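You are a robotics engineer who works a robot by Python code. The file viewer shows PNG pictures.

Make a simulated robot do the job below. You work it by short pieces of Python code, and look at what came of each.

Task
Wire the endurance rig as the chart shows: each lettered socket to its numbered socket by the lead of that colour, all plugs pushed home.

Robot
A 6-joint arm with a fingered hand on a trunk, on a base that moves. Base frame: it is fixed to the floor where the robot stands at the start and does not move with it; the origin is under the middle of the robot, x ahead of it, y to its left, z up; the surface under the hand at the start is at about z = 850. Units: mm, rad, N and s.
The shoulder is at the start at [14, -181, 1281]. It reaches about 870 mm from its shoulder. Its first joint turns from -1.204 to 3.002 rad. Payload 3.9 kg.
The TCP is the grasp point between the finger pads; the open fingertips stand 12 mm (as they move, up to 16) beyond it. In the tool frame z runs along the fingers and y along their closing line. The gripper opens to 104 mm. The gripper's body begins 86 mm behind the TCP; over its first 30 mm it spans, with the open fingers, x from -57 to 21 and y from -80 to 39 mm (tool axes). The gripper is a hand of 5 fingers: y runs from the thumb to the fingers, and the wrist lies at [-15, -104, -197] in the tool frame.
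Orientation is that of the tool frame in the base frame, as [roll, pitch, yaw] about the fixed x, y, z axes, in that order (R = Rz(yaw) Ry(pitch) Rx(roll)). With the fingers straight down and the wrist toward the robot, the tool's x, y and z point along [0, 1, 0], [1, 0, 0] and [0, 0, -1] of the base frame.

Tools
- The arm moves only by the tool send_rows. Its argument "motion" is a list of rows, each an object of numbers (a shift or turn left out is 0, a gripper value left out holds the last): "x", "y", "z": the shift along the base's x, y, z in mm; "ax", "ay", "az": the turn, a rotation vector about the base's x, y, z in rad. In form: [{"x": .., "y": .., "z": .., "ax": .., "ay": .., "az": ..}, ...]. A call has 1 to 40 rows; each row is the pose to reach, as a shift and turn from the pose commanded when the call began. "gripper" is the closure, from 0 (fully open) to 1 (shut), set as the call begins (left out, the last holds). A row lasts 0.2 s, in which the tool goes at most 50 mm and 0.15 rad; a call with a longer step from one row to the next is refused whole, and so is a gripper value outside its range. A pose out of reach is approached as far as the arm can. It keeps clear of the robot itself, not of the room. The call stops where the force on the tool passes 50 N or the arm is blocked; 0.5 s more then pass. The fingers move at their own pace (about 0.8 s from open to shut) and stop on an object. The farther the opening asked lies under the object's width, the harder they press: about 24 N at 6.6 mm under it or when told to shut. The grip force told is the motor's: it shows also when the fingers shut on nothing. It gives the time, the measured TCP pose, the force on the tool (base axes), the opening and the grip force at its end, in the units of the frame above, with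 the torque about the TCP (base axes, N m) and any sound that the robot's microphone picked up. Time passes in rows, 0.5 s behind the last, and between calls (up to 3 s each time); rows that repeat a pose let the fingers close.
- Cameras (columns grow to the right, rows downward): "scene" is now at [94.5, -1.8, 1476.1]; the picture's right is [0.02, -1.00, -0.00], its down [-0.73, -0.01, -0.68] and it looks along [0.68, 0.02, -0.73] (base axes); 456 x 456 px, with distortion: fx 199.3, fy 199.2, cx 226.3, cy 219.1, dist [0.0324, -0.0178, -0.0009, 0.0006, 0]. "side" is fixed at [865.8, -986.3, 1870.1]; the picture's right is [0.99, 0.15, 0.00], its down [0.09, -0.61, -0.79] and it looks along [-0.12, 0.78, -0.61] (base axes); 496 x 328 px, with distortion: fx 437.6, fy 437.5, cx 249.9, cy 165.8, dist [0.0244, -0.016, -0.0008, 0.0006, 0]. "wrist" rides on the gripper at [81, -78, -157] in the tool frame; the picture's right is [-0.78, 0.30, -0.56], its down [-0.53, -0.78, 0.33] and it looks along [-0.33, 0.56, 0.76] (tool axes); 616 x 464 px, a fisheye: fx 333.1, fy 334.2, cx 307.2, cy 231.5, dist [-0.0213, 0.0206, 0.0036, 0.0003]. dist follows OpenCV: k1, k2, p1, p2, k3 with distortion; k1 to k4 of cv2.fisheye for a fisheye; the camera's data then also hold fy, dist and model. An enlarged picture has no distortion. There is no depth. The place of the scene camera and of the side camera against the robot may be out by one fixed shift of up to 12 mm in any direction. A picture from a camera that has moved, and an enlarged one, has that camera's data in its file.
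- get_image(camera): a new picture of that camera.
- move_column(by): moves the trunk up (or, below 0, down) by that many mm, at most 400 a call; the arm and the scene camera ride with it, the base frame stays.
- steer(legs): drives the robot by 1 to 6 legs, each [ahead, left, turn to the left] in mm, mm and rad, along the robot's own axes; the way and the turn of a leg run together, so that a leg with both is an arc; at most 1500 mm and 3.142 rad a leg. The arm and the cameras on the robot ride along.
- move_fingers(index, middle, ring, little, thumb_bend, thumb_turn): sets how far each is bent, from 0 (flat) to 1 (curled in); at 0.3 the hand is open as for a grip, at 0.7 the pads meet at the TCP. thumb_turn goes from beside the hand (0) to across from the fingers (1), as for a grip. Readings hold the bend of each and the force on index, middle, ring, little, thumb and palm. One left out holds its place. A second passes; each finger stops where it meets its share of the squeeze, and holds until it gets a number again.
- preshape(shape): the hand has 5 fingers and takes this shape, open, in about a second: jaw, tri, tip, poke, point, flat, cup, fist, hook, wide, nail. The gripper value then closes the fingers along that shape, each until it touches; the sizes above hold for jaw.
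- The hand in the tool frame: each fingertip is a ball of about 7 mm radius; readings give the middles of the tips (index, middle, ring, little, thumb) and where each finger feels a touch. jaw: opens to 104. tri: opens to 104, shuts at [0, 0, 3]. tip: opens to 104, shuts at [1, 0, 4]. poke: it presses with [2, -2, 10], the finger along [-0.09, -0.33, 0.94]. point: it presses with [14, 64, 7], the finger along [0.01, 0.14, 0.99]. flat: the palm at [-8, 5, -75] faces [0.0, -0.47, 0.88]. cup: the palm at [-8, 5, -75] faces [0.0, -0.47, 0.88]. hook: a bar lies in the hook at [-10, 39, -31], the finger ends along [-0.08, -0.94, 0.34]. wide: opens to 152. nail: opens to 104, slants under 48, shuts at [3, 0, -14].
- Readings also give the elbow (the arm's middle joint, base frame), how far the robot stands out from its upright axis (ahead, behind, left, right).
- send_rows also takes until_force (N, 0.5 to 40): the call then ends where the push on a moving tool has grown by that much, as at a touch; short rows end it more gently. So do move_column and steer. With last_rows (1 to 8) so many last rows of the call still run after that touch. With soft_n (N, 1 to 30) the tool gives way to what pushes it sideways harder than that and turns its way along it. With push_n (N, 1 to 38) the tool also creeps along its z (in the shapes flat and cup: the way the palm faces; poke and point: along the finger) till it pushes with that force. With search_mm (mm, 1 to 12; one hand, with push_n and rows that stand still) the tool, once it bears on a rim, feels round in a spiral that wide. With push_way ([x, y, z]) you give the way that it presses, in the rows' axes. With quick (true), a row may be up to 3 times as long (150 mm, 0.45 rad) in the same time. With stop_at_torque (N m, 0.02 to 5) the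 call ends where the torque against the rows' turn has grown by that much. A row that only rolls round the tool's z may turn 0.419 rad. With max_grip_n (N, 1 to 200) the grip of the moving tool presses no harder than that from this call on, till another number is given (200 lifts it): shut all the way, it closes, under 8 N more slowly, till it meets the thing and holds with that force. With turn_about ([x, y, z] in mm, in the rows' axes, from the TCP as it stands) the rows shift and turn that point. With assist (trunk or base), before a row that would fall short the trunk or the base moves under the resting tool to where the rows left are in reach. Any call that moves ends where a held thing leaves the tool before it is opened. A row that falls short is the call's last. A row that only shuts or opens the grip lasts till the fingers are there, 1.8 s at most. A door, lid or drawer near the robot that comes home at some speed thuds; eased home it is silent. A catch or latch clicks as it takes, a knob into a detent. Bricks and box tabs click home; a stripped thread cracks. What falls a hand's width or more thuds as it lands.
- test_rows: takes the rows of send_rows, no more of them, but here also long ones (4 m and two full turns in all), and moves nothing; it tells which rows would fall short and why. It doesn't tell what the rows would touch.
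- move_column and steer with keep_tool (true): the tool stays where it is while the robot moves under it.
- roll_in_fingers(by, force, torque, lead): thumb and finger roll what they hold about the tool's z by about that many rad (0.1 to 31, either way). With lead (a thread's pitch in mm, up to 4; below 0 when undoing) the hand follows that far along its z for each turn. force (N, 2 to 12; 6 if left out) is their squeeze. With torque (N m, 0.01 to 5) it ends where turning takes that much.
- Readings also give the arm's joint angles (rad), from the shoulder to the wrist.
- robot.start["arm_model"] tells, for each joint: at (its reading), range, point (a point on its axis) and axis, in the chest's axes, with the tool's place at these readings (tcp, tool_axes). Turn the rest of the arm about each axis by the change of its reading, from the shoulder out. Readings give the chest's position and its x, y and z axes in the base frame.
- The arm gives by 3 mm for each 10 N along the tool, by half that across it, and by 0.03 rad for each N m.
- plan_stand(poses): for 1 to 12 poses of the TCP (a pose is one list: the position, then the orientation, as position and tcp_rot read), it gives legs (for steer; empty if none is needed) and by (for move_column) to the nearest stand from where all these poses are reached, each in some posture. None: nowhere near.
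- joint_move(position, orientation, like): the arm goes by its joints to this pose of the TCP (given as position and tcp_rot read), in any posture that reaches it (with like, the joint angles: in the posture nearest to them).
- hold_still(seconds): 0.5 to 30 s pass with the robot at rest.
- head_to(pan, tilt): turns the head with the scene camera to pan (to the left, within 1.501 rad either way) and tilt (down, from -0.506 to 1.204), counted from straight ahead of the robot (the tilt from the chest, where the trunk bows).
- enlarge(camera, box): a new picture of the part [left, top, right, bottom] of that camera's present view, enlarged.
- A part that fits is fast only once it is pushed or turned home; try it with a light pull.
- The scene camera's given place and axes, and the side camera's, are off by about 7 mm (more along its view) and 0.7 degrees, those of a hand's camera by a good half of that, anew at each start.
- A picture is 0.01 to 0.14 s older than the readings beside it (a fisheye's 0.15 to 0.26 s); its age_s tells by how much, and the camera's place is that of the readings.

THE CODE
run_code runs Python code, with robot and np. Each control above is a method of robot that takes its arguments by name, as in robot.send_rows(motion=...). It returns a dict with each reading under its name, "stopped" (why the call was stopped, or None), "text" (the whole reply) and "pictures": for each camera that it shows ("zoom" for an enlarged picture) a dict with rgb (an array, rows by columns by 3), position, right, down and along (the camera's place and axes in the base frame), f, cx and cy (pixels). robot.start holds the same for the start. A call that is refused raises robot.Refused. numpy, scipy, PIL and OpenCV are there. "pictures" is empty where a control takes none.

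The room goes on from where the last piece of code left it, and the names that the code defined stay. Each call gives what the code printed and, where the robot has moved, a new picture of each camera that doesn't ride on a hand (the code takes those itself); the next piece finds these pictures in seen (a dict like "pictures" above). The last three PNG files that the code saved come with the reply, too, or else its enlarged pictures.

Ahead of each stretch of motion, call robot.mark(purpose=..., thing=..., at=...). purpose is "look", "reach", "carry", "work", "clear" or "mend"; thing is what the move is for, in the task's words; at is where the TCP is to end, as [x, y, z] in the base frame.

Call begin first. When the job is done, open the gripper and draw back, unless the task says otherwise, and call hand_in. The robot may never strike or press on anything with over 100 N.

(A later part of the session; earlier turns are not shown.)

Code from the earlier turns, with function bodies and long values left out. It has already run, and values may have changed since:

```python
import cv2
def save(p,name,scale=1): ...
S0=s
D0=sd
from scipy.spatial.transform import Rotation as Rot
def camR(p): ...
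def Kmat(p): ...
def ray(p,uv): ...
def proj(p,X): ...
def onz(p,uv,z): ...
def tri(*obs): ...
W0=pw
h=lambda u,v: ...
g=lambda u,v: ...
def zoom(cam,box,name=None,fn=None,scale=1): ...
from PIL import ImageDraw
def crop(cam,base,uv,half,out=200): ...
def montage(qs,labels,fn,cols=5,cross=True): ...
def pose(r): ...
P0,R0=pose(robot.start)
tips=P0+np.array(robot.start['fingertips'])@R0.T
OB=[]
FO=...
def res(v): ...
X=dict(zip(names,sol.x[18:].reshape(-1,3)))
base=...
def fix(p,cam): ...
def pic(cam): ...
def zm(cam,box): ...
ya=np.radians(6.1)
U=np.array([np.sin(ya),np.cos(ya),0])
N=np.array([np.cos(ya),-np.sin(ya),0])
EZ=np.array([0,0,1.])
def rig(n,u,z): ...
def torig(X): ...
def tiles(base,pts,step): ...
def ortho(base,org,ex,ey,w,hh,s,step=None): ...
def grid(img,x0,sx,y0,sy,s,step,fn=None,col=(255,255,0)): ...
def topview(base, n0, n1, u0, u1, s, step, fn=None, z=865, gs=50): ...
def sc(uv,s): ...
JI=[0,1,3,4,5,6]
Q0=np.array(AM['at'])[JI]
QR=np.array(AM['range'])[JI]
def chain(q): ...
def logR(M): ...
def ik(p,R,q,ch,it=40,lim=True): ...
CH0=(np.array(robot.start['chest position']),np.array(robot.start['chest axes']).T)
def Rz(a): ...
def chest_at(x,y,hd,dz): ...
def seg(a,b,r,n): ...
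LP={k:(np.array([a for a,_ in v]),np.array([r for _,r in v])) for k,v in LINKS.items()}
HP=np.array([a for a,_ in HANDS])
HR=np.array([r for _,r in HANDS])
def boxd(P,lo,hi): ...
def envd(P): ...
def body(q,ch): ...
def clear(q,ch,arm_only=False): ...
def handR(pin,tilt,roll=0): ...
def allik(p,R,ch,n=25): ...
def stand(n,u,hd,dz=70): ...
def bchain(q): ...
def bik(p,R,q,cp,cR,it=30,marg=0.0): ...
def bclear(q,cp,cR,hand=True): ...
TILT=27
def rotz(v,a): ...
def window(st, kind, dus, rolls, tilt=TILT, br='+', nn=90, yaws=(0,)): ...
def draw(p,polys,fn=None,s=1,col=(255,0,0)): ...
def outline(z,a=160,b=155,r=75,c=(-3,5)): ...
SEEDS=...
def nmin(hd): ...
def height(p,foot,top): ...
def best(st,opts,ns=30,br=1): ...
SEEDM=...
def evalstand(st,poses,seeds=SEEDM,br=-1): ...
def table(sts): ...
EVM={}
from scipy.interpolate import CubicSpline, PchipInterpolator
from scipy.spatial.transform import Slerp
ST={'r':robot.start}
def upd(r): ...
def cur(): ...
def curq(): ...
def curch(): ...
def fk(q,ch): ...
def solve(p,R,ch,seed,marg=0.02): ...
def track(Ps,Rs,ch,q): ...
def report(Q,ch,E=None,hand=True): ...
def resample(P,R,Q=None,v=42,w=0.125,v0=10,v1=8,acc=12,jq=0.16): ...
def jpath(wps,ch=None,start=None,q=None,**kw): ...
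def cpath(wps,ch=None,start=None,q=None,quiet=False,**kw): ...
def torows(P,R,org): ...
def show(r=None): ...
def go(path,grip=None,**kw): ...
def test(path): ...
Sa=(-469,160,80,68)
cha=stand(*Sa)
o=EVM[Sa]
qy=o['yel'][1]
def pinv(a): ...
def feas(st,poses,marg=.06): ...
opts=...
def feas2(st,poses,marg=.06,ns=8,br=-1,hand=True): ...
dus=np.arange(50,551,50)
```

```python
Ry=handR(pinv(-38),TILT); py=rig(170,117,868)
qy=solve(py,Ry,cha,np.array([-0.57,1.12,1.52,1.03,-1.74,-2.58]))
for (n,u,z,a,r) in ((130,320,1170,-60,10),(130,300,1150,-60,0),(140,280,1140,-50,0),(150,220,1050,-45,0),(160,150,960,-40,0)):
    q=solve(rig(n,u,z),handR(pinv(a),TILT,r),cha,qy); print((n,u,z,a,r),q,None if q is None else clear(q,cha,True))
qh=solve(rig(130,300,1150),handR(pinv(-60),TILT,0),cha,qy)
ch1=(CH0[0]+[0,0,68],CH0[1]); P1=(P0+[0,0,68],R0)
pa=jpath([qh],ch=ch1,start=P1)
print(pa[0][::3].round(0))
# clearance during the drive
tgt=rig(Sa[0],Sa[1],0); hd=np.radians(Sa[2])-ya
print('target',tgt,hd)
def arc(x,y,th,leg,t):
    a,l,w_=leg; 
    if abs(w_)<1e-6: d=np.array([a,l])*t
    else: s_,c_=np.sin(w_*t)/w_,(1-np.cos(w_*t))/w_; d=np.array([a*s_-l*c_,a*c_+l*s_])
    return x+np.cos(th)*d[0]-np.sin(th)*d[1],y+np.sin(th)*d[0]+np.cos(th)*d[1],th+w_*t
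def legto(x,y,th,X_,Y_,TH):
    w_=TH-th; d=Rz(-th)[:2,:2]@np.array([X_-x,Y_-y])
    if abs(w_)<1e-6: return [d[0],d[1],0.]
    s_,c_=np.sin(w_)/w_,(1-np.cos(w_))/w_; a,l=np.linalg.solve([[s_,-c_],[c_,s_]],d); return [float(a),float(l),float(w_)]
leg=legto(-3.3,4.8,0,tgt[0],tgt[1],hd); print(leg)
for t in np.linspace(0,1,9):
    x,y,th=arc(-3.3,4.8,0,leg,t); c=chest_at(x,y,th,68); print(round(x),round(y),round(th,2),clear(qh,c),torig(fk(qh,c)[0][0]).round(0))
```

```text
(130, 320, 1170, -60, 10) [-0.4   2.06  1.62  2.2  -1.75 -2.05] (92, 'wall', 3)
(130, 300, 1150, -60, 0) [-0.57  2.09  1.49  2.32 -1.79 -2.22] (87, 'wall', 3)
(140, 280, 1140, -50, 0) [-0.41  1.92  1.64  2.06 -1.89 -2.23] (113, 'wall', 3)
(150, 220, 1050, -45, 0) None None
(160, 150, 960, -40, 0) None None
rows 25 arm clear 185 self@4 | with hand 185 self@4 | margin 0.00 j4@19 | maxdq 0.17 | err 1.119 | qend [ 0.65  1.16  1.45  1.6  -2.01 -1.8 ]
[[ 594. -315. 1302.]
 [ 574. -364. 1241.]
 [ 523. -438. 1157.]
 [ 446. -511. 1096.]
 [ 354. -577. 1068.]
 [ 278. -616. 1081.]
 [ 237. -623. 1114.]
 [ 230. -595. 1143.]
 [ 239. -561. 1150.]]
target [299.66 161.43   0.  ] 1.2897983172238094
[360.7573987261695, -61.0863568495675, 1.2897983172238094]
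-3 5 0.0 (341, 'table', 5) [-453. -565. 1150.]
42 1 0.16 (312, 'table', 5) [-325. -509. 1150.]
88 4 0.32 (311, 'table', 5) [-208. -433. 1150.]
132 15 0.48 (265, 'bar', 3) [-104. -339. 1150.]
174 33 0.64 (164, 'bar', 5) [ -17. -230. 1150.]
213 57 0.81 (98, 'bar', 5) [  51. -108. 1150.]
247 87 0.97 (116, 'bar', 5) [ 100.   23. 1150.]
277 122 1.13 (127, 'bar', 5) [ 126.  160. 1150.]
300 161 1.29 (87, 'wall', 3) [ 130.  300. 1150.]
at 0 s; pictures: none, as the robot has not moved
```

```python
def jac(q):
    Ts,ax,pt,tp,tR=bchain(np.atleast_2d(q)); return np.concatenate([np.cross(ax,tp[:,None]-pt)/250,ax],2).swapaxes(1,2)
def smin(q):
    J=jac(q); return np.linalg.svd(J,compute_uv=False)[:,-1]*np.sign(np.linalg.det(J))*SG
SG=1; SG=np.sign(smin(Q0)[0]); print(smin(Q0),smin(qy),smin(qh))
def feas(st,poses,marg=.06,sm=0.06,hand=False):
    ch=stand(*st) if len(st)==4 else st;L=[(i,p,R,s) for i,(p,R) in enumerate(poses) for s in SEEDM];n=len(L)
    cp=np.tile(ch[0],(n,1));cR=np.tile(ch[1],(n,1,1))
    q,e=bik(np.array([l[1] for l in L]),np.array([l[2] for l in L]),np.array([l[3] for l in L]),cp,cR,30,marg)
    c,k=bclear(q,cp,cR,hand);c[(e>2e-3)|(q[:,4]>-.15)|(q[:,2]<.3)|(smin(q)<sm)]=-99
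    c=c.reshape(len(poses),-1); j=c.argmax(1); return c.max(1),q.reshape(len(poses),-1,6)[np.arange(len(poses)),j]
SEEDM=np.array([[-.6,1.1,1.1,1.9,-1.4,-1.9],[.2,.7,1.4,1.5,-1.4,-.6],[-.3,1.1,1.4,2.,-1,-.6],[-.5,1.1,.9,1.7,-1.7,-2.6],[0,.3,1.8,0,-1.2,1],[.4,1.1,1.4,1.3,-1.7,-1.5]])
def wtable(sts,kinds,dus,u0=220):
  print(' '*30,' '.join('%4d'%d for d in dus))
  for st in sts:
    for nm,f in kinds.items():
        row=[]
        for d in dus:
            c,q=feas((st[0],u0-d,st[1],st[2]),f(u0)); row.append('   .' if c.max()==-99 else '%3d%s'%(c.max(),'*' if c[0]<min(15,c.max()-1) else ' '))
        print('%-17s %-12s'%(st,nm),' '.join(row))
kinds={'lo':lambda u:[(rig(15,u,921),handR(-N,TILT,r)) for r in (0,12,-12,24,-24)],
'up':lambda u:[(rig(15,u,1004),handR(-N,TILT,r)) for r in (0,15,-15,30,-30)],
'pick-U n90':lambda u:[(rig(90,u,866),handR(-U,TILT,r)) for r in (0,7,-7)],
'pick-135':lambda u:[(rig(70,u,866),handR(pinv(-135),TILT,r)) for r in (0,7,-7)],
'pick-N n75':lambda u:[(rig(75,u,866),handR(-N,TILT,r)) for r in (0,7,-7)],
'high':lambda u:[(rig(90,u,1190),handR(pinv(a),t_,r)) for a in (-180,-150,-120,-90,-60) for t_ in (27,0,50) for r in (0,20,40)]}
wtable([(-455,90,68),(-469,80,68),(-480,70,68),(-580,80,68),(-570,65,68)],kinds,np.arange(-200,451,50))
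```

```text
[0.41] [0.16] [-0.21]
                               -200 -150 -100  -50    0   50  100  150  200  250  300  350  400  450
(-455, 90, 68)    lo              .    .    .    .    .    .    .    .    .    .  45*  45   45   45 
(-455, 90, 68)    up              .    .    .    .    .    .    .    .    .    .    .  76*  74*  69 
(-455, 90, 68)    pick-U n90      .    .    .  16*  38   61   60   25* -21*    .    .    .    .    .
(-455, 90, 68)    pick-135       6*   8*   7*   6*   4*  22   38   35   34   14*  -6     .    .    .
(-455, 90, 68)    pick-N n75      .    .    .    .    .    .    .    .    .  55*  52   51   45   35 
(-455, 90, 68)    high            .    .    .    .    .    .    .    .    .    .    .    . 134* 160 
(-469, 80, 68)    lo              .    .    .    .    .    .    .    .    .  45   45   45   40   30*
(-469, 80, 68)    up              .    .    .    .    .    .    .    .    .  76*  74*  69   69   60 
(-469, 80, 68)    pick-U n90    18*  16*  39   61   60    7*    .    .    .    .    .    .    .    .
(-469, 80, 68)    pick-135      26   25   24   41   38   36   35    0* -15* -23*    .    .    .    .
(-469, 80, 68)    pick-N n75      .    .    .    .    .    .    .  55   52   49   39   27   14*    .
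(-469, 80, 68)    high            .    .    .    .    .    .    .    .    . 159* 147* 165  120  130 
(-480, 70, 68)    lo              .    .    .    .    .    .    .  45   45   45   36*  23*  17*  17*
(-480, 70, 68)    up              .    .    .    .    .    .    .  76*  74*  69   60   60   49*  49*
(-480, 70, 68)    pick-U n90    64   62   36* -10*    .    .    .    .    .    .    .    .    .    .
(-480, 70, 68)    pick-135      42   40   38   37   16* -15* -25* -29  -16*    .    .    .    .    .
(-480, 70, 68)    pick-N n75      .    .    .    .  59   55   48   38   26*  10*  -1*  -5*    .    .
(-480, 70, 68)    high            .    .    .    .    .    .    . 166* 120* 156  120   75  130  190 
(-580, 80, 68)    lo              .    .    .    .    .    .    .  45*  45   41   22*  11*    .    .
(-580, 80, 68)    up              .    .    .    .    .    .    .    .  76*  74*  69   60   56   47*
(-580, 80, 68)    pick-U n90      .    .    .    .    .    .    .    .    .    .    .    .    .    .
(-580, 80, 68)    pick-135        .    .    .    .    .    .    .    .    .    .    .    .    .    .
(-580, 80, 68)    pick-N n75      .    .    .    .    .    .    .    .    .    .    .    .    .    .
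(-580, 80, 68)    high            .    .    .    .    .    .    .    . 130* 106* 114  132  176* 183*
(-570, 65, 68)    lo              .    .  25*    .  45   45   24    5*   3*   0*  -5*    .    .    .
(-570, 65, 68)    up              .    .    .    .    .  76*  74*  69   60   49*  58*  55*  33*    .
(-570, 65, 68)    pick-U n90      .    .    .    .    .    .    .    .    .    .    .    .    .    .
(-570, 65, 68)    pick-135        .    .    .    .    .    .    .    .    .    .    .    .    .    .
(-570, 65, 68)    pick-N n75      .    .    .    .    .    .    .    .    .    .    .    .    .    .
(-570, 65, 68)    high            .    .    .    .    .    . 132  104  129  102  133  174* 181*    .
at 0 s; pictures: none, as the robot has not moved
```

```python
def report(Q,ch,E=None,hand=True):
    n=len(Q); c,k=bclear(Q,np.tile(ch[0],(n,1)),np.tile(ch[1],(n,1,1)),False); i=c.argmin()
    c2,k2=bclear(Q,np.tile(ch[0],(n,1)),np.tile(ch[1],(n,1,1)),True); j=c2.argmin()
    m=np.minimum(Q-QR[:,0],QR[:,1]-Q); m[0]=9; a=np.unravel_index(m.argmin(),m.shape); s=smin(Q)
    print('rows %d arm %.0f %s@%d | hand %.0f %s@%d | marg %.2f j%d@%d | smin %.2f@%d | dq %.2f | err %.3f | q'%(n,c[i],k[i],i,c2[j],k2[j],j,m.min(),a[1],a[0],s.min(),s.argmin(),np.abs(np.diff(Q,axis=0)).max() if n>1 else 0,0 if E is None else E.max()),Q[-1].round(2))
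    return c[i],m.min()
def solve(p,R,ch,seed,marg=0.02):
    S_=np.vstack([seed,SEEDM]); n=len(S_)
    q,e=bik(np.tile(p,(n,1)),np.tile(R,(n,1,1)),S_,np.tile(ch[0],(n,1)),np.tile(ch[1],(n,1,1)),60,marg)
    ok=(e<1e-3)&(q[:,4]<0)&(smin(q)>0)
    if not ok.any(): return None
    q=q[ok]; return q[np.linalg.norm(q-seed,axis=1).argmin()]
def trunkgap(x,y,th):
    Pp=outline(850,162,152,75,(0,0))@Rz(th).T+[x,y,0]; Q=torig(Pp); edge=-282+0.022*Q[:,1]
    return (edge-Q[:,0]).min(),min(0.361*(x-50)+0.933*(y+387),640-0.118*x-y)-284
def drivecheck(q,b0,legs,dz=68,n=10,verbose=False):
    b=b0;worst=(1e9,);tg=1e9;fg=1e9
    for leg in legs:
        for t in np.linspace(0,1,n):
            x,y,th=arc(*b,leg,t); c=chest_at(x,y,th,dz); k=clear(q,c); g1,g2=trunkgap(x,y,th); tg=min(tg,g1);fg=min(fg,g2)
            if k[0]<worst[0]: worst=k+(round(t,1),)
            if verbose: print(round(x),round(y),round(th,2),k,torig(fk(q,c)[0][0]).round(0))
        b=arc(*b,leg,1)
    return worst,round(tg),round(fg)
for Sx in ((-469,160,80,68),(-469,185,80,68),(-462,130,85,68)):
  chx=stand(*Sx); tg=rig(Sx[0],Sx[1],0); leg=legto(-3.3,4.8,0,tg[0],tg[1],np.radians(Sx[2])-ya)
  q=solve(py,Ry,chx,qy); print(Sx,'grasp',q,clear(q,chx,True),smin(q))
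  for (n,u,z,a) in ((160,120,940,-45),(170,120,960,-60),(170,140,970,-50),(180,150,990,-60),(170,100,940,-70)):
    q=solve(rig(n,u,z),handR(pinv(a),TILT),chx,qy)
    print('  ',(n,u,z,a),q,None if q is None else (clear(q,chx,True),smin(q),drivecheck(q,(-3.3,4.8,0),[leg],n=20)))
```

```text
(-469, 160, 80, 68) grasp [-0.52  1.11  1.48  1.05 -1.77 -2.57] (35, 'rig', 3) [0.16]
   (160, 120, 940, -45) None None
   (170, 120, 960, -60) None None
   (170, 140, 970, -50) None None
   (180, 150, 990, -60) None None
   (170, 100, 940, -70) None None
(-469, 185, 80, 68) grasp [-0.68  1.2   1.52  1.16 -1.63 -2.53] (38, 'rig', 3) [0.14]
   (160, 120, 940, -45) None None
   (170, 120, 960, -60) None None
   (170, 140, 970, -50) None None
   (180, 150, 990, -60) None None
   (170, 100, 940, -70) None None
(-462, 130, 85, 68) grasp [-0.67  1.21  1.51  1.23 -1.65 -2.47] (41, 'rig', 3) [0.14]
   (160, 120, 940, -45) None None
   (170, 120, 960, -60) None None
   (170, 140, 970, -50) None None
   (180, 150, 990, -60) None None
   (170, 100, 940, -70) None None
at 0 s; pictures: none, as the robot has not moved
```

```python
from scipy.optimize import minimize
TIPS=[(np.array([2,14,2.]),10),(np.array([0,-14,2.]),10),(np.array([4,32,-25.]),12),(np.array([0,-32,-28.]),13),(np.array([-40,15,-35.]),16),(np.array([32,0,19.]),4)]
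TP=np.array([a for a,_ in TIPS]);TRr=np.array([r for _,r in TIPS])
def alld(q,ch):
    Ts,ax,pt,tp,tR=bchain(q);Ps=[];rs=[];ids=[]
    for k,(a,r) in LP.items(): Ps.append(np.einsum('nij,mj->nmi',Ts[k][0],a)+Ts[k][1][:,None]);rs.append(r);ids+=[k]*len(r)
    for a,r,k in ((HP,HR,5),(TP,TRr,6)): Ps.append(np.einsum('nij,mj->nmi',tR,a)+tp[:,None]);rs.append(r);ids+=[k]*len(r)
    Pc=np.concatenate(Ps,1);r=np.concatenate(rs);ids=np.array(ids);P=Pc@ch[1].T+ch[0]
    e=envd(P.reshape(-1,3)); e['table']=e['table']-12
    d=np.min([v for v in e.values()],0).reshape(P.shape[:2])-r
    F=Pc.reshape(-1,3);sd=np.minimum(boxd(F,[-90,-100,-1200],[130,110,-250])-50,boxd(F,[-110,-120,-250],[110,120,300])).reshape(P.shape[:2])-r;sd[:,ids<2]=999
    J=np.concatenate([np.cross(ax,tp[:,None]-pt)/250,ax],2)
    return np.minimum(d,sd),tp@ch[1].T+ch[0],ch[1]@tR,np.linalg.det(J)*SG
def optq(qa,qb,ch,want=30,K=4,extra=None,init=None):
    t=np.linspace(0,1,33); B=np.stack([np.sin(np.pi*(k+1)*t) for k in range(K)],1); base=qa+(qb-qa)*t[:,None] if init is None else init(t)
    d0=alld(np.array([qa,qb]),ch); ends=d0[0]; wa=np.minimum(want,np.minimum(ends[0][None]+t[:,None]*120,ends[1][None]+(1-t[:,None])*120))
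    dmin=min(0.12,d0[3].min())
    def cost(V):
        Q=base[None]+np.einsum('tk,nkj->ntj',B,V.reshape(len(V),K,6)); n=len(V)
        d,P,R,det=alld(Q.reshape(-1,6),ch); d=d.reshape(n,len(t),-1);P=P.reshape(n,len(t),3);R=R.reshape(n,len(t),3,3)
        c=(np.maximum(wa-d,0)**2).sum((1,2))/300
        c+=32*((np.diff(Q,axis=1)**2).sum((1,2))*.3+(np.diff(P,axis=1)**2).sum((1,2))/250**2+(np.diff(R,axis=1)**2).sum((1,2,3))*.2)
        m=np.minimum(Q-QR[:,0],QR[:,1]-Q); c+=(np.maximum(.10-m,0)**2).sum((1,2))*300
        c+=(np.maximum(dmin-det.reshape(n,-1),0)**2).sum(1)*600
        if extra: c+=extra(t,torig(P),R)
        return c
    def f(v):
        c=cost(np.vstack([v,v+1e-4*np.eye(len(v))])); return c[0],(c[1:]-c[0])/1e-4
    v=minimize(f,np.zeros(K*6),jac=True,method='L-BFGS-B',options=dict(maxiter=60)).x
    t2=np.linspace(0,1,120); B2=np.stack([np.sin(np.pi*(k+1)*t2) for k in range(K)],1)
    return (qa+(qb-qa)*t2[:,None] if init is None else init(t2))+B2@v.reshape(K,6)
def qpath(Qd,ch,end=None,**kw):
    P,Rm=fk(Qd,ch)
    if end is not None: P[-1],Rm[-1]=end
    Pn,Rn=resample(P,Rm,Qd,**kw); Q,E=track(Pn,Rn,ch,Qd[0]); report(Q,ch,E); return Pn,Rn,Q
def qnow(ch=None): return ik(*cur(),curq(),ch or curch(),30,lim=False)[0]
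def desc(path,k=3):
    P,R=path[0],path[1]
    for i in list(range(0,len(P)-1,k))+[len(P)-1]:
        pin=R[i]@np.array([np.cos(np.radians(TILT)),0,np.sin(np.radians(TILT))]); pr=np.array([N,U,EZ])@pin
        print('  ',i,torig(P[i]).round(0),'pin az %.0f el %.0f'%(np.degrees(np.arctan2(pr[1],pr[0])),np.degrees(np.arcsin(pr[2]))))
print(alld(np.array([Q0,qy]),cha)[3])
for Sx in ((-469,160,80,68),(-500,160,80,68),(-530,160,80,68),(-530,130,80,68),(-530,100,85,68),(-560,130,80,68),(-560,160,80,68)):
    out=[]
    for z in (868,900,930,960,990):
        c,q=feas(Sx,[(rig(170,117,z),Ry)],sm=0.03); out.append('%d:%s'%(z,'.' if c[0]==-99 else '%d/%.2f'%(c[0],smin(q[0])[0])))
    print(Sx,out)
```

```text
[1.96 0.82]
(-469, 160, 80, 68) ['868:35/0.16', '900:47/0.05', '930:.', '960:.', '990:.']
(-500, 160, 80, 68) ['868:6/0.17', '900:44/0.12', '930:.', '960:.', '990:.']
(-530, 160, 80, 68) ['868:-21/0.16', '900:20/0.14', '930:55/0.07', '960:.', '990:.']
(-530, 130, 80, 68) ['868:-37/0.16', '900:-2/0.16', '930:36/0.13', '960:70/0.04', '990:.']
(-530, 100, 85, 68) ['868:-23/0.15', '900:17/0.14', '930:54/0.10', '960:.', '990:.']
(-560, 130, 80, 68) ['868:.', '900:.', '930:.', '960:38/0.11', '990:83/0.04']
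(-560, 160, 80, 68) ['868:.', '900:.', '930:24/0.12', '960:65/0.05', '990:.']
at 0 s; pictures: none, as the robot has not moved
```

```python
for tl in (10,16):
  for az in (-35,-45):
    Ry=handR(pinv(az),tl); res_=[]
    for hd in (75,80,85,90):
      for n in (nmin(hd),-490,-520,-550):
        for u in (60,100,130,160,190,220):
            Sx=(round(n),u,hd,68); c,q=feas(Sx,[(rig(170,117,868),Ry),(rig(170,117,905),Ry)],sm=0.02)
            if c.min()>-99: res_.append((min(c[0]/3.5,smin(q[1])[0]*100),Sx,int(c[0]),smin(q).round(2).tolist()))
    res_.sort(reverse=True); print(tl,az); [print('   ',r_[1:]) for r_ in res_[:4]]
```

```text
10 -35
    ((-490, 130, 80, 68), 32, [0.15, 0.07])
    ((-469, 100, 80, 68), 23, [0.17, 0.1])
    ((-462, 60, 85, 68), 50, [0.16, 0.06])
    ((-474, 160, 75, 68), 21, [0.17, 0.09])
10 -45
    ((-462, 60, 85, 68), 34, [0.16, 0.1])
    ((-490, 100, 85, 68), 35, [0.14, 0.07])
    ((-490, 190, 75, 68), 23, [0.15, 0.09])
    ((-490, 130, 80, 68), 22, [0.15, 0.1])
16 -35
    ((-462, 60, 85, 68), 31, [0.17, 0.09])
    ((-520, 60, 90, 68), 21, [0.13, 0.09])
    ((-490, 130, 80, 68), 21, [0.16, 0.08])
    ((-490, 190, 75, 68), 26, [0.16, 0.05])
16 -45
    ((-490, 100, 85, 68), 33, [0.15, 0.08])
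    ((-520, 190, 80, 68), 28, [0.13, 0.08])
    ((-469, 130, 80, 68), 35, [0.16, 0.08])
    ((-520, 100, 90, 68), 39, [0.12, 0.08])
at 0 s; pictures: none, as the robot has not moved
```

```python
Sa=(-469,130,80,68); cha=stand(*Sa); tg=rig(Sa[0],Sa[1],0); leg=legto(-3.3,4.8,0,tg[0],tg[1],np.radians(Sa[2])-ya)
Ry=handR(pinv(-42),14); qp=solve(rig(165,122,905),Ry,cha,qy); print(qp,smin(qp),clear(qp,cha,True))
for d in ([.6,0,0],[.7,0,.1],[.8,0,.15],[.7,.05,.2],[.9,-.1,.2]):
  for w_ in ([0,0,0],[0,0,.6],[-.2,0,1.0]):
    q=qp+np.r_[d,w_]; P_,R_=fk(q,cha)
    print(d,w_,torig(P_[0]).round(0),clear(q,cha),smin(q),drivecheck(q,(-3.3,4.8,0),[leg],n=15))
```

```text
[-0.73  1.47  1.5   1.63 -1.5  -2.64] [0.05] (69, 'chart', 4)
[0.6, 0, 0] [0, 0, 0] [ 206.  354. 1030.] (87, 'wall', 5) [0.05] ((87, 'wall', 5, np.float64(1.0)), 26, 62)
[0.6, 0, 0] [0, 0, 0.6] [ 208.  332. 1031.] (99, 'chart', 5) [0.05] ((93, 'chart', 5, np.float64(0.9)), 26, 62)
[0.6, 0, 0] [-0.2, 0, 1.0] [ 247.  309. 1050.] (88, 'chart', 5) [0.04] ((83, 'chart', 5, np.float64(0.9)), 26, 62)
[0.7, 0, 0.1] [0, 0, 0] [ 180.  401. 1067.] (107, 'wall', 5) [0.05] ((96, 'rig', 5, np.float64(0.6)), 26, 62)
[0.7, 0, 0.1] [0, 0, 0.6] [ 185.  379. 1065.] (122, 'rig', 5) [0.05] ((104, 'rig', 5, np.float64(0.6)), 26, 62)
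[0.7, 0, 0.1] [-0.2, 0, 1.0] [ 225.  359. 1082.] (129, 'chart', 5) [0.04] ((116, 'chart', 5, np.float64(0.9)), 26, 62)
[0.8, 0, 0.15] [0, 0, 0] [ 168.  435. 1107.] (117, 'wall', 5) [0.05] ((113, 'bar', 5, np.float64(0.6)), 26, 62)
[0.8, 0, 0.15] [0, 0, 0.6] [ 174.  413. 1102.] (129, 'bar', 5) [0.05] ((119, 'bar', 5, np.float64(0.6)), 26, 62)
[0.8, 0, 0.15] [-0.2, 0, 1.0] [ 215.  393. 1118.] (147, 'wall', 5) [0.03] ((139, 'chart', 5, np.float64(0.9)), 26, 62)
[0.7, 0.05, 0.2] [0, 0, 0] [ 160.  414. 1089.] (109, 'bar', 5) [0.03] ((92, 'bar', 5, np.float64(0.6)), 26, 62)
[0.7, 0.05, 0.2] [0, 0, 0.6] [ 167.  393. 1087.] (112, 'bar', 5) [0.03] ((100, 'rig', 5, np.float64(0.6)), 26, 62)
[0.7, 0.05, 0.2] [-0.2, 0, 1.0] [ 208.  376. 1106.] (155, 'rig', 5) [0.01] ((131, 'rig', 5, np.float64(0.6)), 26, 62)
[0.9, -0.1, 0.2] [0, 0, 0] [ 129.  473. 1114.] (100, 'bar', 5) [0.1] ((93, 'bar', 5, np.float64(0.6)), 26, 62)
[0.9, -0.1, 0.2] [0, 0, 0.6] [ 135.  453. 1107.] (107, 'bar', 5) [0.1] ((99, 'bar', 5, np.float64(0.6)), 26, 62)
[0.9, -0.1, 0.2] [-0.2, 0, 1.0] [ 179.  433. 1117.] (115, 'wall', 5) [0.08] ((115, 'wall', 5, np.float64(1.0)), 26, 62)
at 0 s; pictures: none, as the robot has not moved
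```

```python
qp=solve(rig(165,122,895),Ry,cha,qy); print(qp,smin(qp),clear(qp,cha,True))
for d in ([.35,-.05,0],[.45,-.05,0.05],[.5,-.1,.1],[.55,-.1,.15]):
  for w_ in ([0,0,0],[0.1,0.15,0]):
    q=qp+np.r_[d,w_]; P_,R_=fk(q,cha)
    print(d,w_,torig(P_[0]).round(0),clear(q,cha),smin(q),drivecheck(q,(-3.3,4.8,0),[leg],n=25))
qh=qp+np.r_[.5,-.1,.1,.1,.15,0]
pa=qpath(optq(ik(*P1,Q0,ch1,lim=False)[0],qh,ch1),ch1)
print(pa[0][::3].round(0))
drivecheck(qh,(-3.3,4.8,0),[leg],n=9,verbose=True)
```

```text
[-0.6   1.34  1.47  1.49 -1.62 -2.65] [0.1] (64, 'chart', 4)
[0.35, -0.05, 0] [0, 0, 0] [174. 268. 931.] (59, 'chart', 5) [0.12] ((59, 'chart', 5, np.float64(1.0)), 26, 62)
[0.35, -0.05, 0] [0.1, 0.15, 0] [161. 304. 922.] (55, 'chart', 5) [0.13] ((54, 'rig', 5, np.float64(0.7)), 26, 62)
[0.45, -0.05, 0.05] [0, 0, 0] [168. 319. 959.] (77, 'chart', 5) [0.12] ((58, 'rig', 5, np.float64(0.7)), 26, 62)
[0.45, -0.05, 0.05] [0.1, 0.15, 0] [153. 355. 954.] (74, 'chart', 5) [0.13] ((50, 'rig', 5, np.float64(0.7)), 26, 62)
[0.5, -0.1, 0.1] [0, 0, 0] [140. 349. 957.] (68, 'rig', 5) [0.14] ((36, 'rig', 5, np.float64(0.7)), 26, 62)
[0.5, -0.1, 0.1] [0.1, 0.15, 0] [124. 385. 956.] (55, 'rig', 5) [0.16] ((25, 'rig', 5, np.float64(0.6)), 26, 62)
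[0.55, -0.1, 0.15] [0, 0, 0] [130. 377. 978.] (58, 'rig', 5) [0.14] ((28, 'rig', 5, np.float64(0.6)), 26, 62)
[0.55, -0.1, 0.15] [0.1, 0.15, 0] [112. 413. 978.] (44, 'rig', 5) [0.15] ((22, 'rig', 5, np.float64(0.6)), 26, 62)
rows 24 arm 173 self@5 | hand 161 table@23 | marg 0.04 j4@1 | smin 0.15@23 | dq 0.16 | err 0.000 | q [-0.1   1.24  1.57  1.59 -1.47 -2.65]
[[ 594. -315. 1302.]
 [ 605. -344. 1261.]
 [ 591. -375. 1209.]
 [ 555. -403. 1163.]
 [ 516. -434. 1113.]
 [ 474. -465. 1061.]
 [ 423. -496. 1015.]
 [ 369. -526.  970.]]
-3 5 0.0 (161, 'table', 5) [-344. -527.  956.]
40 -2 0.16 (122, 'table', 5) [-226. -458.  956.]
83 -2 0.32 (122, 'table', 5) [-120. -370.  956.]
126 4 0.48 (122, 'table', 5) [ -30. -266.  956.]
168 18 0.64 (114, 'rig', 5) [  42. -149.  956.]
206 38 0.81 (25, 'rig', 5) [ 95. -23. 956.]
241 64 0.97 (54, 'rig', 5) [127. 111. 956.]
272 96 1.13 (65, 'rig', 5) [137. 248. 956.]
296 132 1.29 (55, 'rig', 5) [124. 385. 956.]
at 0 s; pictures: none, as the robot has not moved
```

```python
qh=qp+np.r_[.42,-.05,.03,0,0,0]
robot.mark(purpose='reach',thing='yellow lead',at=rig(170,117,868).round(0).tolist())
r=upd(robot.move_column(by=68)); show()
r=upd(robot.preshape(shape='tip')); print(r['fingertips'],r['bend'],r['grip_width'])
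ch=curch(); pa=qpath(optq(qnow(),qh,ch),ch); test(pa)
```

```text
t=1.4 rig [-125.4 -283.1 1301.3] F(n,u,z) [-0.2  0.7 -0.3] w 103.6 g 0.1 q [ 1.16  0.22  1.48  0.21 -2.   -0.02] stop: None
[[0.0, 57.3, 2.1], [-8.3, -2.6, -45.7], [-24.6, -6.9, -53.9], [-36.0, -9.3, -54.9], [-0.1, -58.5, 1.8]] [0.31, 0.92, 0.93, 0.92, 0.33, 0.97] 97.6
rows 25 arm 178 self@4 | hand 178 self@4 | marg 0.05 j4@1 | smin 0.12@24 | dq 0.15 | err 0.000 | q [-0.18  1.29  1.5   1.49 -1.62 -2.65]
every row is in reach
fingertips at the last pose, as now bent (base frame): [[234.0, -563.0, 935.0], [272.0, -582.0, 1002.0], [281.0, -569.0, 1011.0], [286.0, -559.0, 1019.0], [326.0, -627.0, 974.0]]
at 5 s; pictures: scene, side
```

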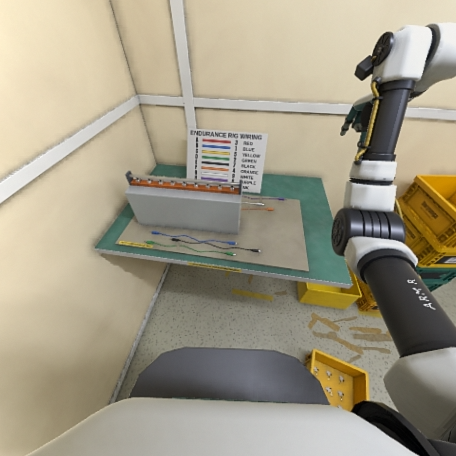

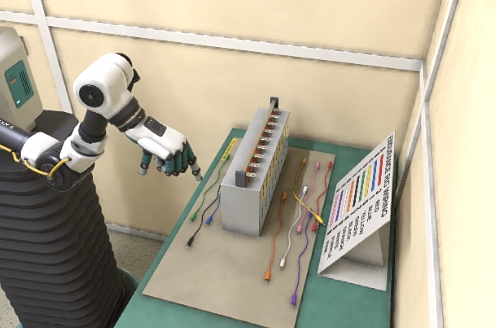

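```python
r=go(pa,grip=0.7); print(r['fingertips'],r['bend'],r['chest position'],r['trunk travel left (down, up)'])
def base(): return tuple(ST['r']['robot x, y, heading'])
if not r['stopped']:
    b=base(); leg=legto(*b,tg[0],tg[1],np.radians(Sa[2])-ya); print(b,leg,drivecheck(curq(),b,[leg],n=20))
    half=[0.45*v for v in leg]
    r=upd(robot.steer(legs=[half])); show(); print('expected',arc(*b,half,1),'got',base(),r['chest position'],r['chest axes'])
```

```text
Traceback (most recent call last):
  File "code31", line 2, in <module>
    r=go(pa,grip=0.7); print(r['fingertips'],r['bend'],r['chest position'],r['trunk travel left (down, up)'])
  File "code20", line 78, in go
    r=upd(robot.send_rows(motion=rows,**kw)); i=j
          ~~~~~~~~~~~~~~~^^^^^^^^^^^^^^^^^^
Refused: a row must be an object with the names that the interface gives
at 5 s; pictures: none, as the robot has not moved
```

```python
def go(path,grip=None,quiet=False,**kw):
    P,R=path[0],path[1]; i=1
    while i<len(P):
        org=(P[i-1],R[i-1]); j=min(len(P),i+40); rows=torows(P[i:j],R[i:j],org); k2=dict(kw)
        if grip is not None and i==1: k2['gripper']=grip
        r=upd(robot.send_rows(motion=rows,**k2)); i=j
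        if r['stopped']: break
    if not quiet: show(r)
    return r
r=go(pa,grip=0.7); print(r['fingertips'],r['bend'],r['chest position'],r['trunk travel left (down, up)'],cur()[0]-pa[0][-1])
def base(): return tuple(ST['r']['robot x, y, heading'])
if not r['stopped']:
    b=base(); leg=legto(*b,tg[0],tg[1],np.radians(Sa[2])-ya); print(b,leg,drivecheck(curq(),b,[leg],n=20))
    half=[0.45*v for v in leg]
    r=upd(robot.steer(legs=[half])); show(); print('expected',arc(*b,half,1),'got',base(),r['chest position'],r['chest axes'])
```

```text
t=11.9 rig [-407.6 -594.2  954.5] F(n,u,z) [-0.1 -0.7  0.9] w 30.4 g 0.1 q [-0.21  1.33  1.52  1.53 -1.59 -2.63] stop: None
[[0.1, 22.1, 2.8], [-9.1, -4.0, -47.2], [-25.1, -7.3, -54.3], [-37.7, -7.2, -62.3], [-0.1, -23.5, 2.8]] [0.58, 0.93, 0.95, 0.96, 0.58, 1.0] [-30.6, -5.1, 1348.3] [-452.0, 5.0] [0.52 0.18 1.19]
(-3.3, 4.8, -0.0) [338.7867523462196, -84.60580761907508, 1.2897983172238094] ((55, 'rig', 5, np.float64(0.7)), 26, 62)
t=14.1 rig [  -4.9 -294.7  954.4] F(n,u,z) [-0.3 -0.1  1.4] w 30.4 g 0.0 q [-0.21  1.33  1.52  1.53 -1.59 -2.63] stop: None
expected (np.float64(151.47954515412957), np.float64(11.843990397711888), 0.5804092427507143) got (152.3, 8.6, 0.58) [130.6, -15.7, 1348.2] [[0.838, 0.5457, 0.0015], [-0.5457, 0.838, 0.0042], [0.001, -0.0043, 1.0]]
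at 14 s; pictures: scene, side
```

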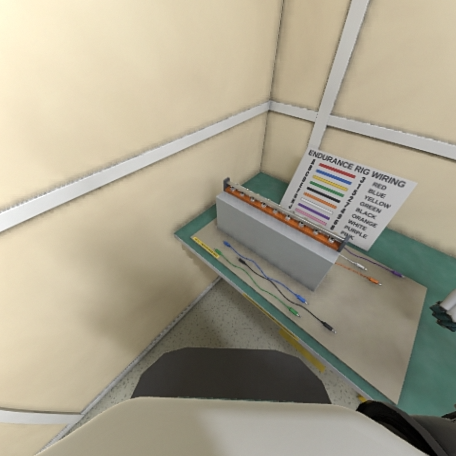

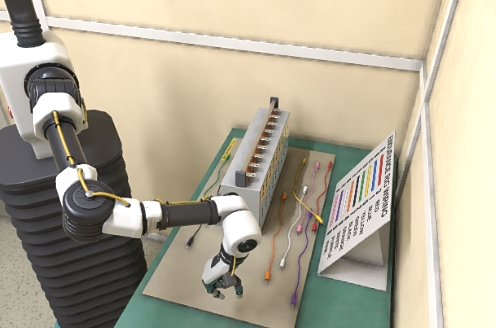

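```python
def chest_rel():
    x,y,th=base(); cp,cR=curch(); return Rz(-th)@(cp-[x,y,68]),Rz(-th)@cR
CREL=chest_rel(); print(CREL)
def chest_at(x,y,hd,dz): return (np.array([x,y,dz])+Rz(hd)@CREL[0],Rz(hd)@CREL[1])
print('fk err',fk(curq(),curch())[0][0]-cur()[0])
def drawbody(p,fn,s=2):
    im=draw(p,[],None,s); d=ImageDraw.Draw(im); P_,r_,ids=body(curq(),curch())
    pp,R_=cur(); T=pp+np.array(ST['r']['fingertips'])@R_.T
    for X_,rr in list(zip(P_,r_))+[(t_,7) for t_ in T]:
        uv=(proj(p,X_)+.5)*s; k=rr*p['f']*s/((X_-p['position'])@p['along']); d.ellipse([uv[0]-k,uv[1]-k,uv[0]+k,uv[1]+k],outline=(255,0,0))
    im.save(fn)
drawbody(zm('side',[40,140,290,310]),'a.png')
pp,R_=cur(); T=pp+np.array(ST['r']['fingertips'])@R_.T
draw(zm('side',[190,245,260,310]),[t_ for t_ in T],'b.png',1.6)
W=pic('wrist'); draw(W,[t_ for t_ in T]+[X[k] for k in ('orangeTip','purpleTip','blackTip','matFR','rigNRB','rigFRB')],'c.png',1.5)
```

```text
(array([ -31.47,   -8.43, 1280.2 ]), array([[ 1.,  0., -0.],
       [-0.,  1., -0.],
       [ 0.,  0.,  1.]]))
fk err [-2.5   0.43  3.5 ]
at 14 s; pictures: a.png, b.png, c.png
```

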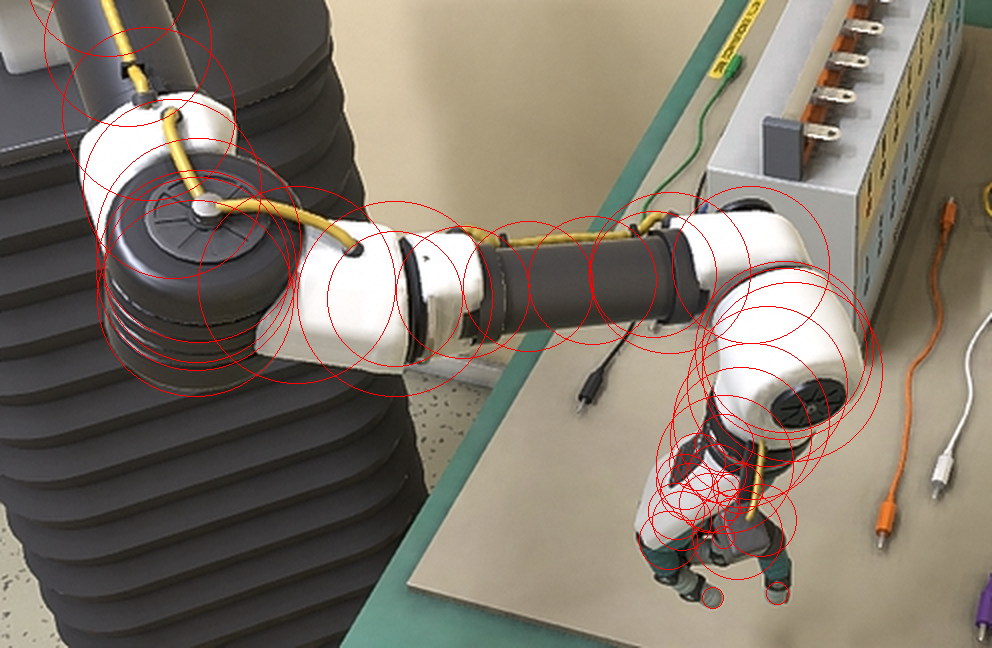

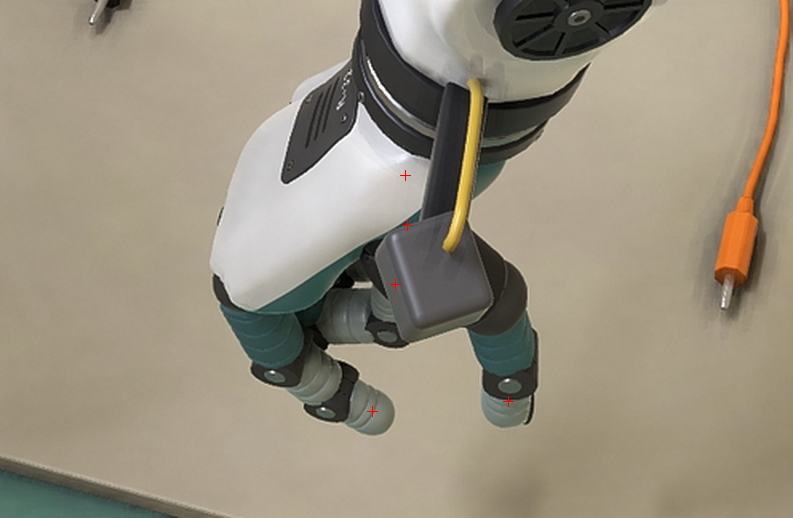

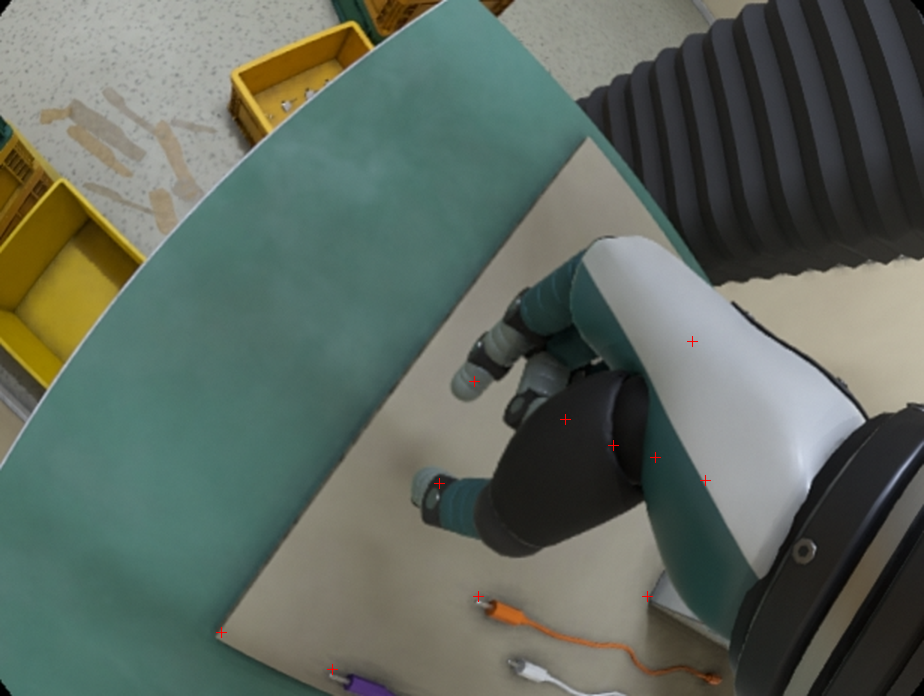

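```python
def look(cam,Xw,fov_mm,out=200,base_=None,up=None,mark=False):
    """virtual pinhole view centred on 3D point Xw (corrected camera), fov_mm wide at that distance"""
    b=base_ or pic(cam); Xw=np.array(Xw,float); d=Xw-b['position']; L=np.linalg.norm(d); d/=L
    upv=-b['down'] if up is None else np.array(up,float)
    rt=np.cross(d,upv); rt/=np.linalg.norm(rt); dn=np.cross(d,rt); f=out*L/fov_mm
    cs=np.array([Xw+(a*rt+c*dn)*fov_mm/2 for a in (-1,0,1) for c in (-1,0,1)]); uv=proj(b,cs); H,Wd=b['rgb'].shape[:2]
    lo=np.maximum(uv.min(0)-2,0); hi=np.minimum(uv.max(0)+2,[Wd,H])
    q={'position':b['position'],'right':rt,'down':dn,'along':d,'f':f,'cx':out/2,'cy':out/2,'cam':cam,'raw':b['raw'],'corr':(b['position'],camR(b))}
    if (hi-lo).min()<3: q['rgb']=np.zeros((out,out,3),np.uint8); return q
    c0=(lo+hi)/2; hw=np.maximum((hi-lo)/2,10); lo=np.maximum(c0-hw,0); hi=np.minimum(c0+hw,[Wd,H])
    p=zm(cam,[lo[0],lo[1],hi[0],hi[1]])
    Hm=Kmat(p)@camR(p)@np.array([rt,dn,d]).T@np.linalg.inv(Kmat(q))
    q['rgb']=cv2.warpPerspective(np.asarray(p['rgb']).astype(np.uint8),Hm,(out,out),flags=cv2.INTER_CUBIC|cv2.WARP_INVERSE_MAP)
    return q
X['whiteTip']=rig(89.5,-116.5,864.7)
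nm=['orangeTip','whiteTip','purpleTip','matFR','matNR','rigFRB']
V1=[look('wrist',X[k],40,200,W) for k in nm]+[look('wrist',T[i],40,200,W) for i in (0,4)]+[look('side',T[i],40,200) for i in (0,4)]
montage(V1,nm+['idx','th','side idx','side th'],'a.png'); T1=T.copy(); N1=nm; POSE1=cur()
print(W['raw'])
```

```text
{'position': array([ 734.4, -430.6, 1124.7]), 'right': array([-0.46,  0.76,  0.46]), 'down': array([ 0.85,  0.53, -0.02]), 'along': array([-0.26,  0.38, -0.89]), 'f': 333.1, 'cx': 307.2, 'cy': 231.5, 'fy': 334.2, 'dist': array([-0.02,  0.02,  0.  ,  0.  ]), 'model': 'fisheye', 'age_s': 0.178}
at 14 s; pictures: a.png
```

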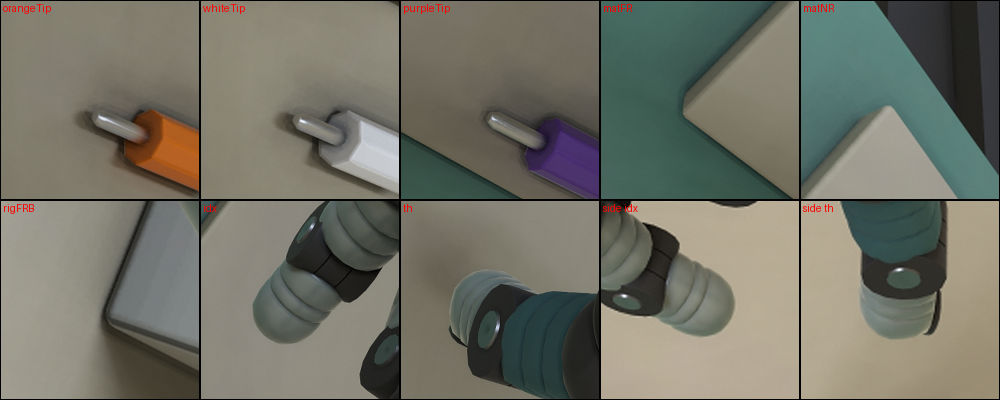

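```python
def rawray(q,uv):
    """ray in the camera's own axes + raw camera pose"""
    d=ray(q,uv); Rc=q['corr'][1]; return (q['cam'],Rc@d,np.array(q['raw']['position']),camR(q['raw']))
OBS=[]
for k,n_,d,c in OB:
    b_={'S':S0,'D':D0,'W':W0}[k]; OBS.append((n_,{'S':'scene','D':'side','W':'wrist'}[k],camR(b_)@d,b_['position'],camR(b_),0))
for q,n_,uv in zip(V1,N1,[(94,116),(95,119),(88,116),(83,113),(89,106),(106,120)]): OBS.append((n_,)+rawray(q,uv)+(1,))
TOBS=[(T1[0],)+rawray(V1[6],(83,113)),(T1[4],)+rawray(V1[7],(86,105)),(T1[0],)+rawray(V1[8],(104,106)),(T1[4],)+rawray(V1[9],(95,103))]
for k,i,d in FO:
    b_={'S':S0,'D':D0,'W':W0}[k]; TOBS.append((tips[i],{'S':'scene','D':'side','W':'wrist'}[k],camR(b_)@d,b_['position'],camR(b_)))
b=base(); leg=legto(*b,tg[0],tg[1],np.radians(Sa[2])-ya); print(b,leg,drivecheck(curq(),b,[leg],n=20))
r=upd(robot.steer(legs=[leg])); show(); print('expected',arc(*b,leg,1),'got',base(),trunkgap(*base()))
W=pic('wrist'); save(W,'a.png',1.5)
```

```text
(152.3, 8.6, 0.58) [188.51465174626975, -43.85439863068246, 0.7097983172238095] ((56, 'rig', 5, np.float64(0.5)), 26, 122)
t=17.0 rig [167.  131.5 954.2] F(n,u,z) [-0.2 -0.   0.3] w 30.5 g 0.1 q [-0.21  1.33  1.52  1.53 -1.58 -2.63] stop: stopped in leg 1: the robot was blocked (no touch is felt); the commanded pose is now the measured one
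expected (np.float64(296.46983347523735), np.float64(131.60178219400996), 1.2897983172238094) got (271.8, 87.7, 1.104) (np.float64(32.37229765690478), 236.22759999999994)
at 17 s; pictures: scene, side, a.png
```

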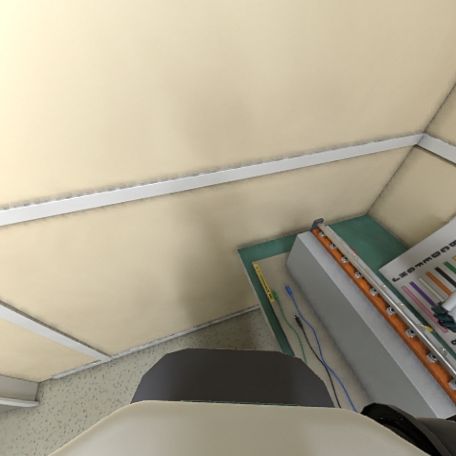

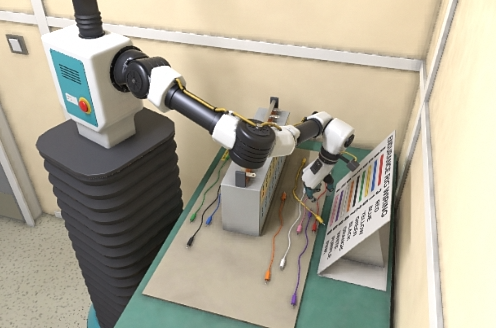

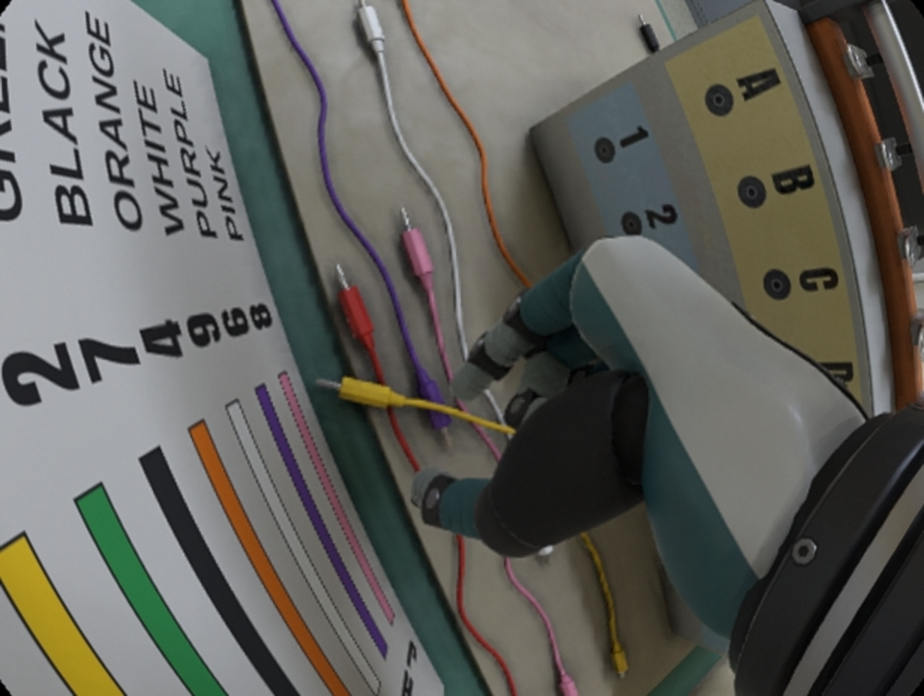

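```python
print(r['text'])
x,y,th=base()
def wout(z,a=162,b=152,rr=75): return outline(z,a,b,rr,(0,0))@Rz(th).T+[x,y,0]
edge=np.array([rig(-282+0.022*u,u,850) for u in (-400,0,590)])
draw(zm('side',[20,90,250,300]),[wout(850),wout(1143),edge],'a.png',2)
draw(zm('scene',[200,270,400,440]),[wout(850),wout(1143),edge],'b.png',1.6)
drawbody(zm('side',[170,80,370,230]),'c.png')
print(torig([x,y,0]),clear(curq(),curch()))
```

```text
clock: 17.0
position: [929.0, 65.5, 954.2]
tcp_rot: [-2.801, 0.051, -1.059]
wrist_force: [-0.2, 0.0, 0.3]
torque: [0.05, -0.04, -0.03]
grip_width: 30.5
grasp_force: 0.1
shape: tip
bend: [0.58, 0.93, 0.95, 0.96, 0.58, 1.0]
finger forces: [0.1, 0.0, 0.1, 0.1, 0.0, 0.0]
fingertips: [[0.1, 22.1, 2.8], [-9.1, -4.0, -47.2], [-25.1, -7.3, -54.3], [-37.7, -7.2, -62.3], [-0.1, -23.5, 2.8]]
joint angles: [-0.213, 1.326, 0.0, 1.524, 1.531, -1.585, -2.63]
elbow: [725.3, -121.3, 1263.2]
the trunk leant on something, up to 94 N
trunk travel left (down, up): [-452.0, 5.0]
robot x, y, heading: [271.8, 87.7, 1.104]
stands out: [357.0, 307.0, 284.0, 652.0]
chest position: [262.8, 59.1, 1348.5]
chest axes: [[0.4556, 0.8902, -0.0002], [-0.8902, 0.4556, 0.0043], [0.0039, -0.0018, 1.0]]
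head pan, tilt: [0.021, 0.803]
stops so far: 1
stopped in leg 1: the robot was blocked (no touch is felt); the commanded pose is now the measured one
[-488.86   83.73    0.  ] (84, 'chart', 5)
at 17 s; pictures: a.png, b.png, c.png
```

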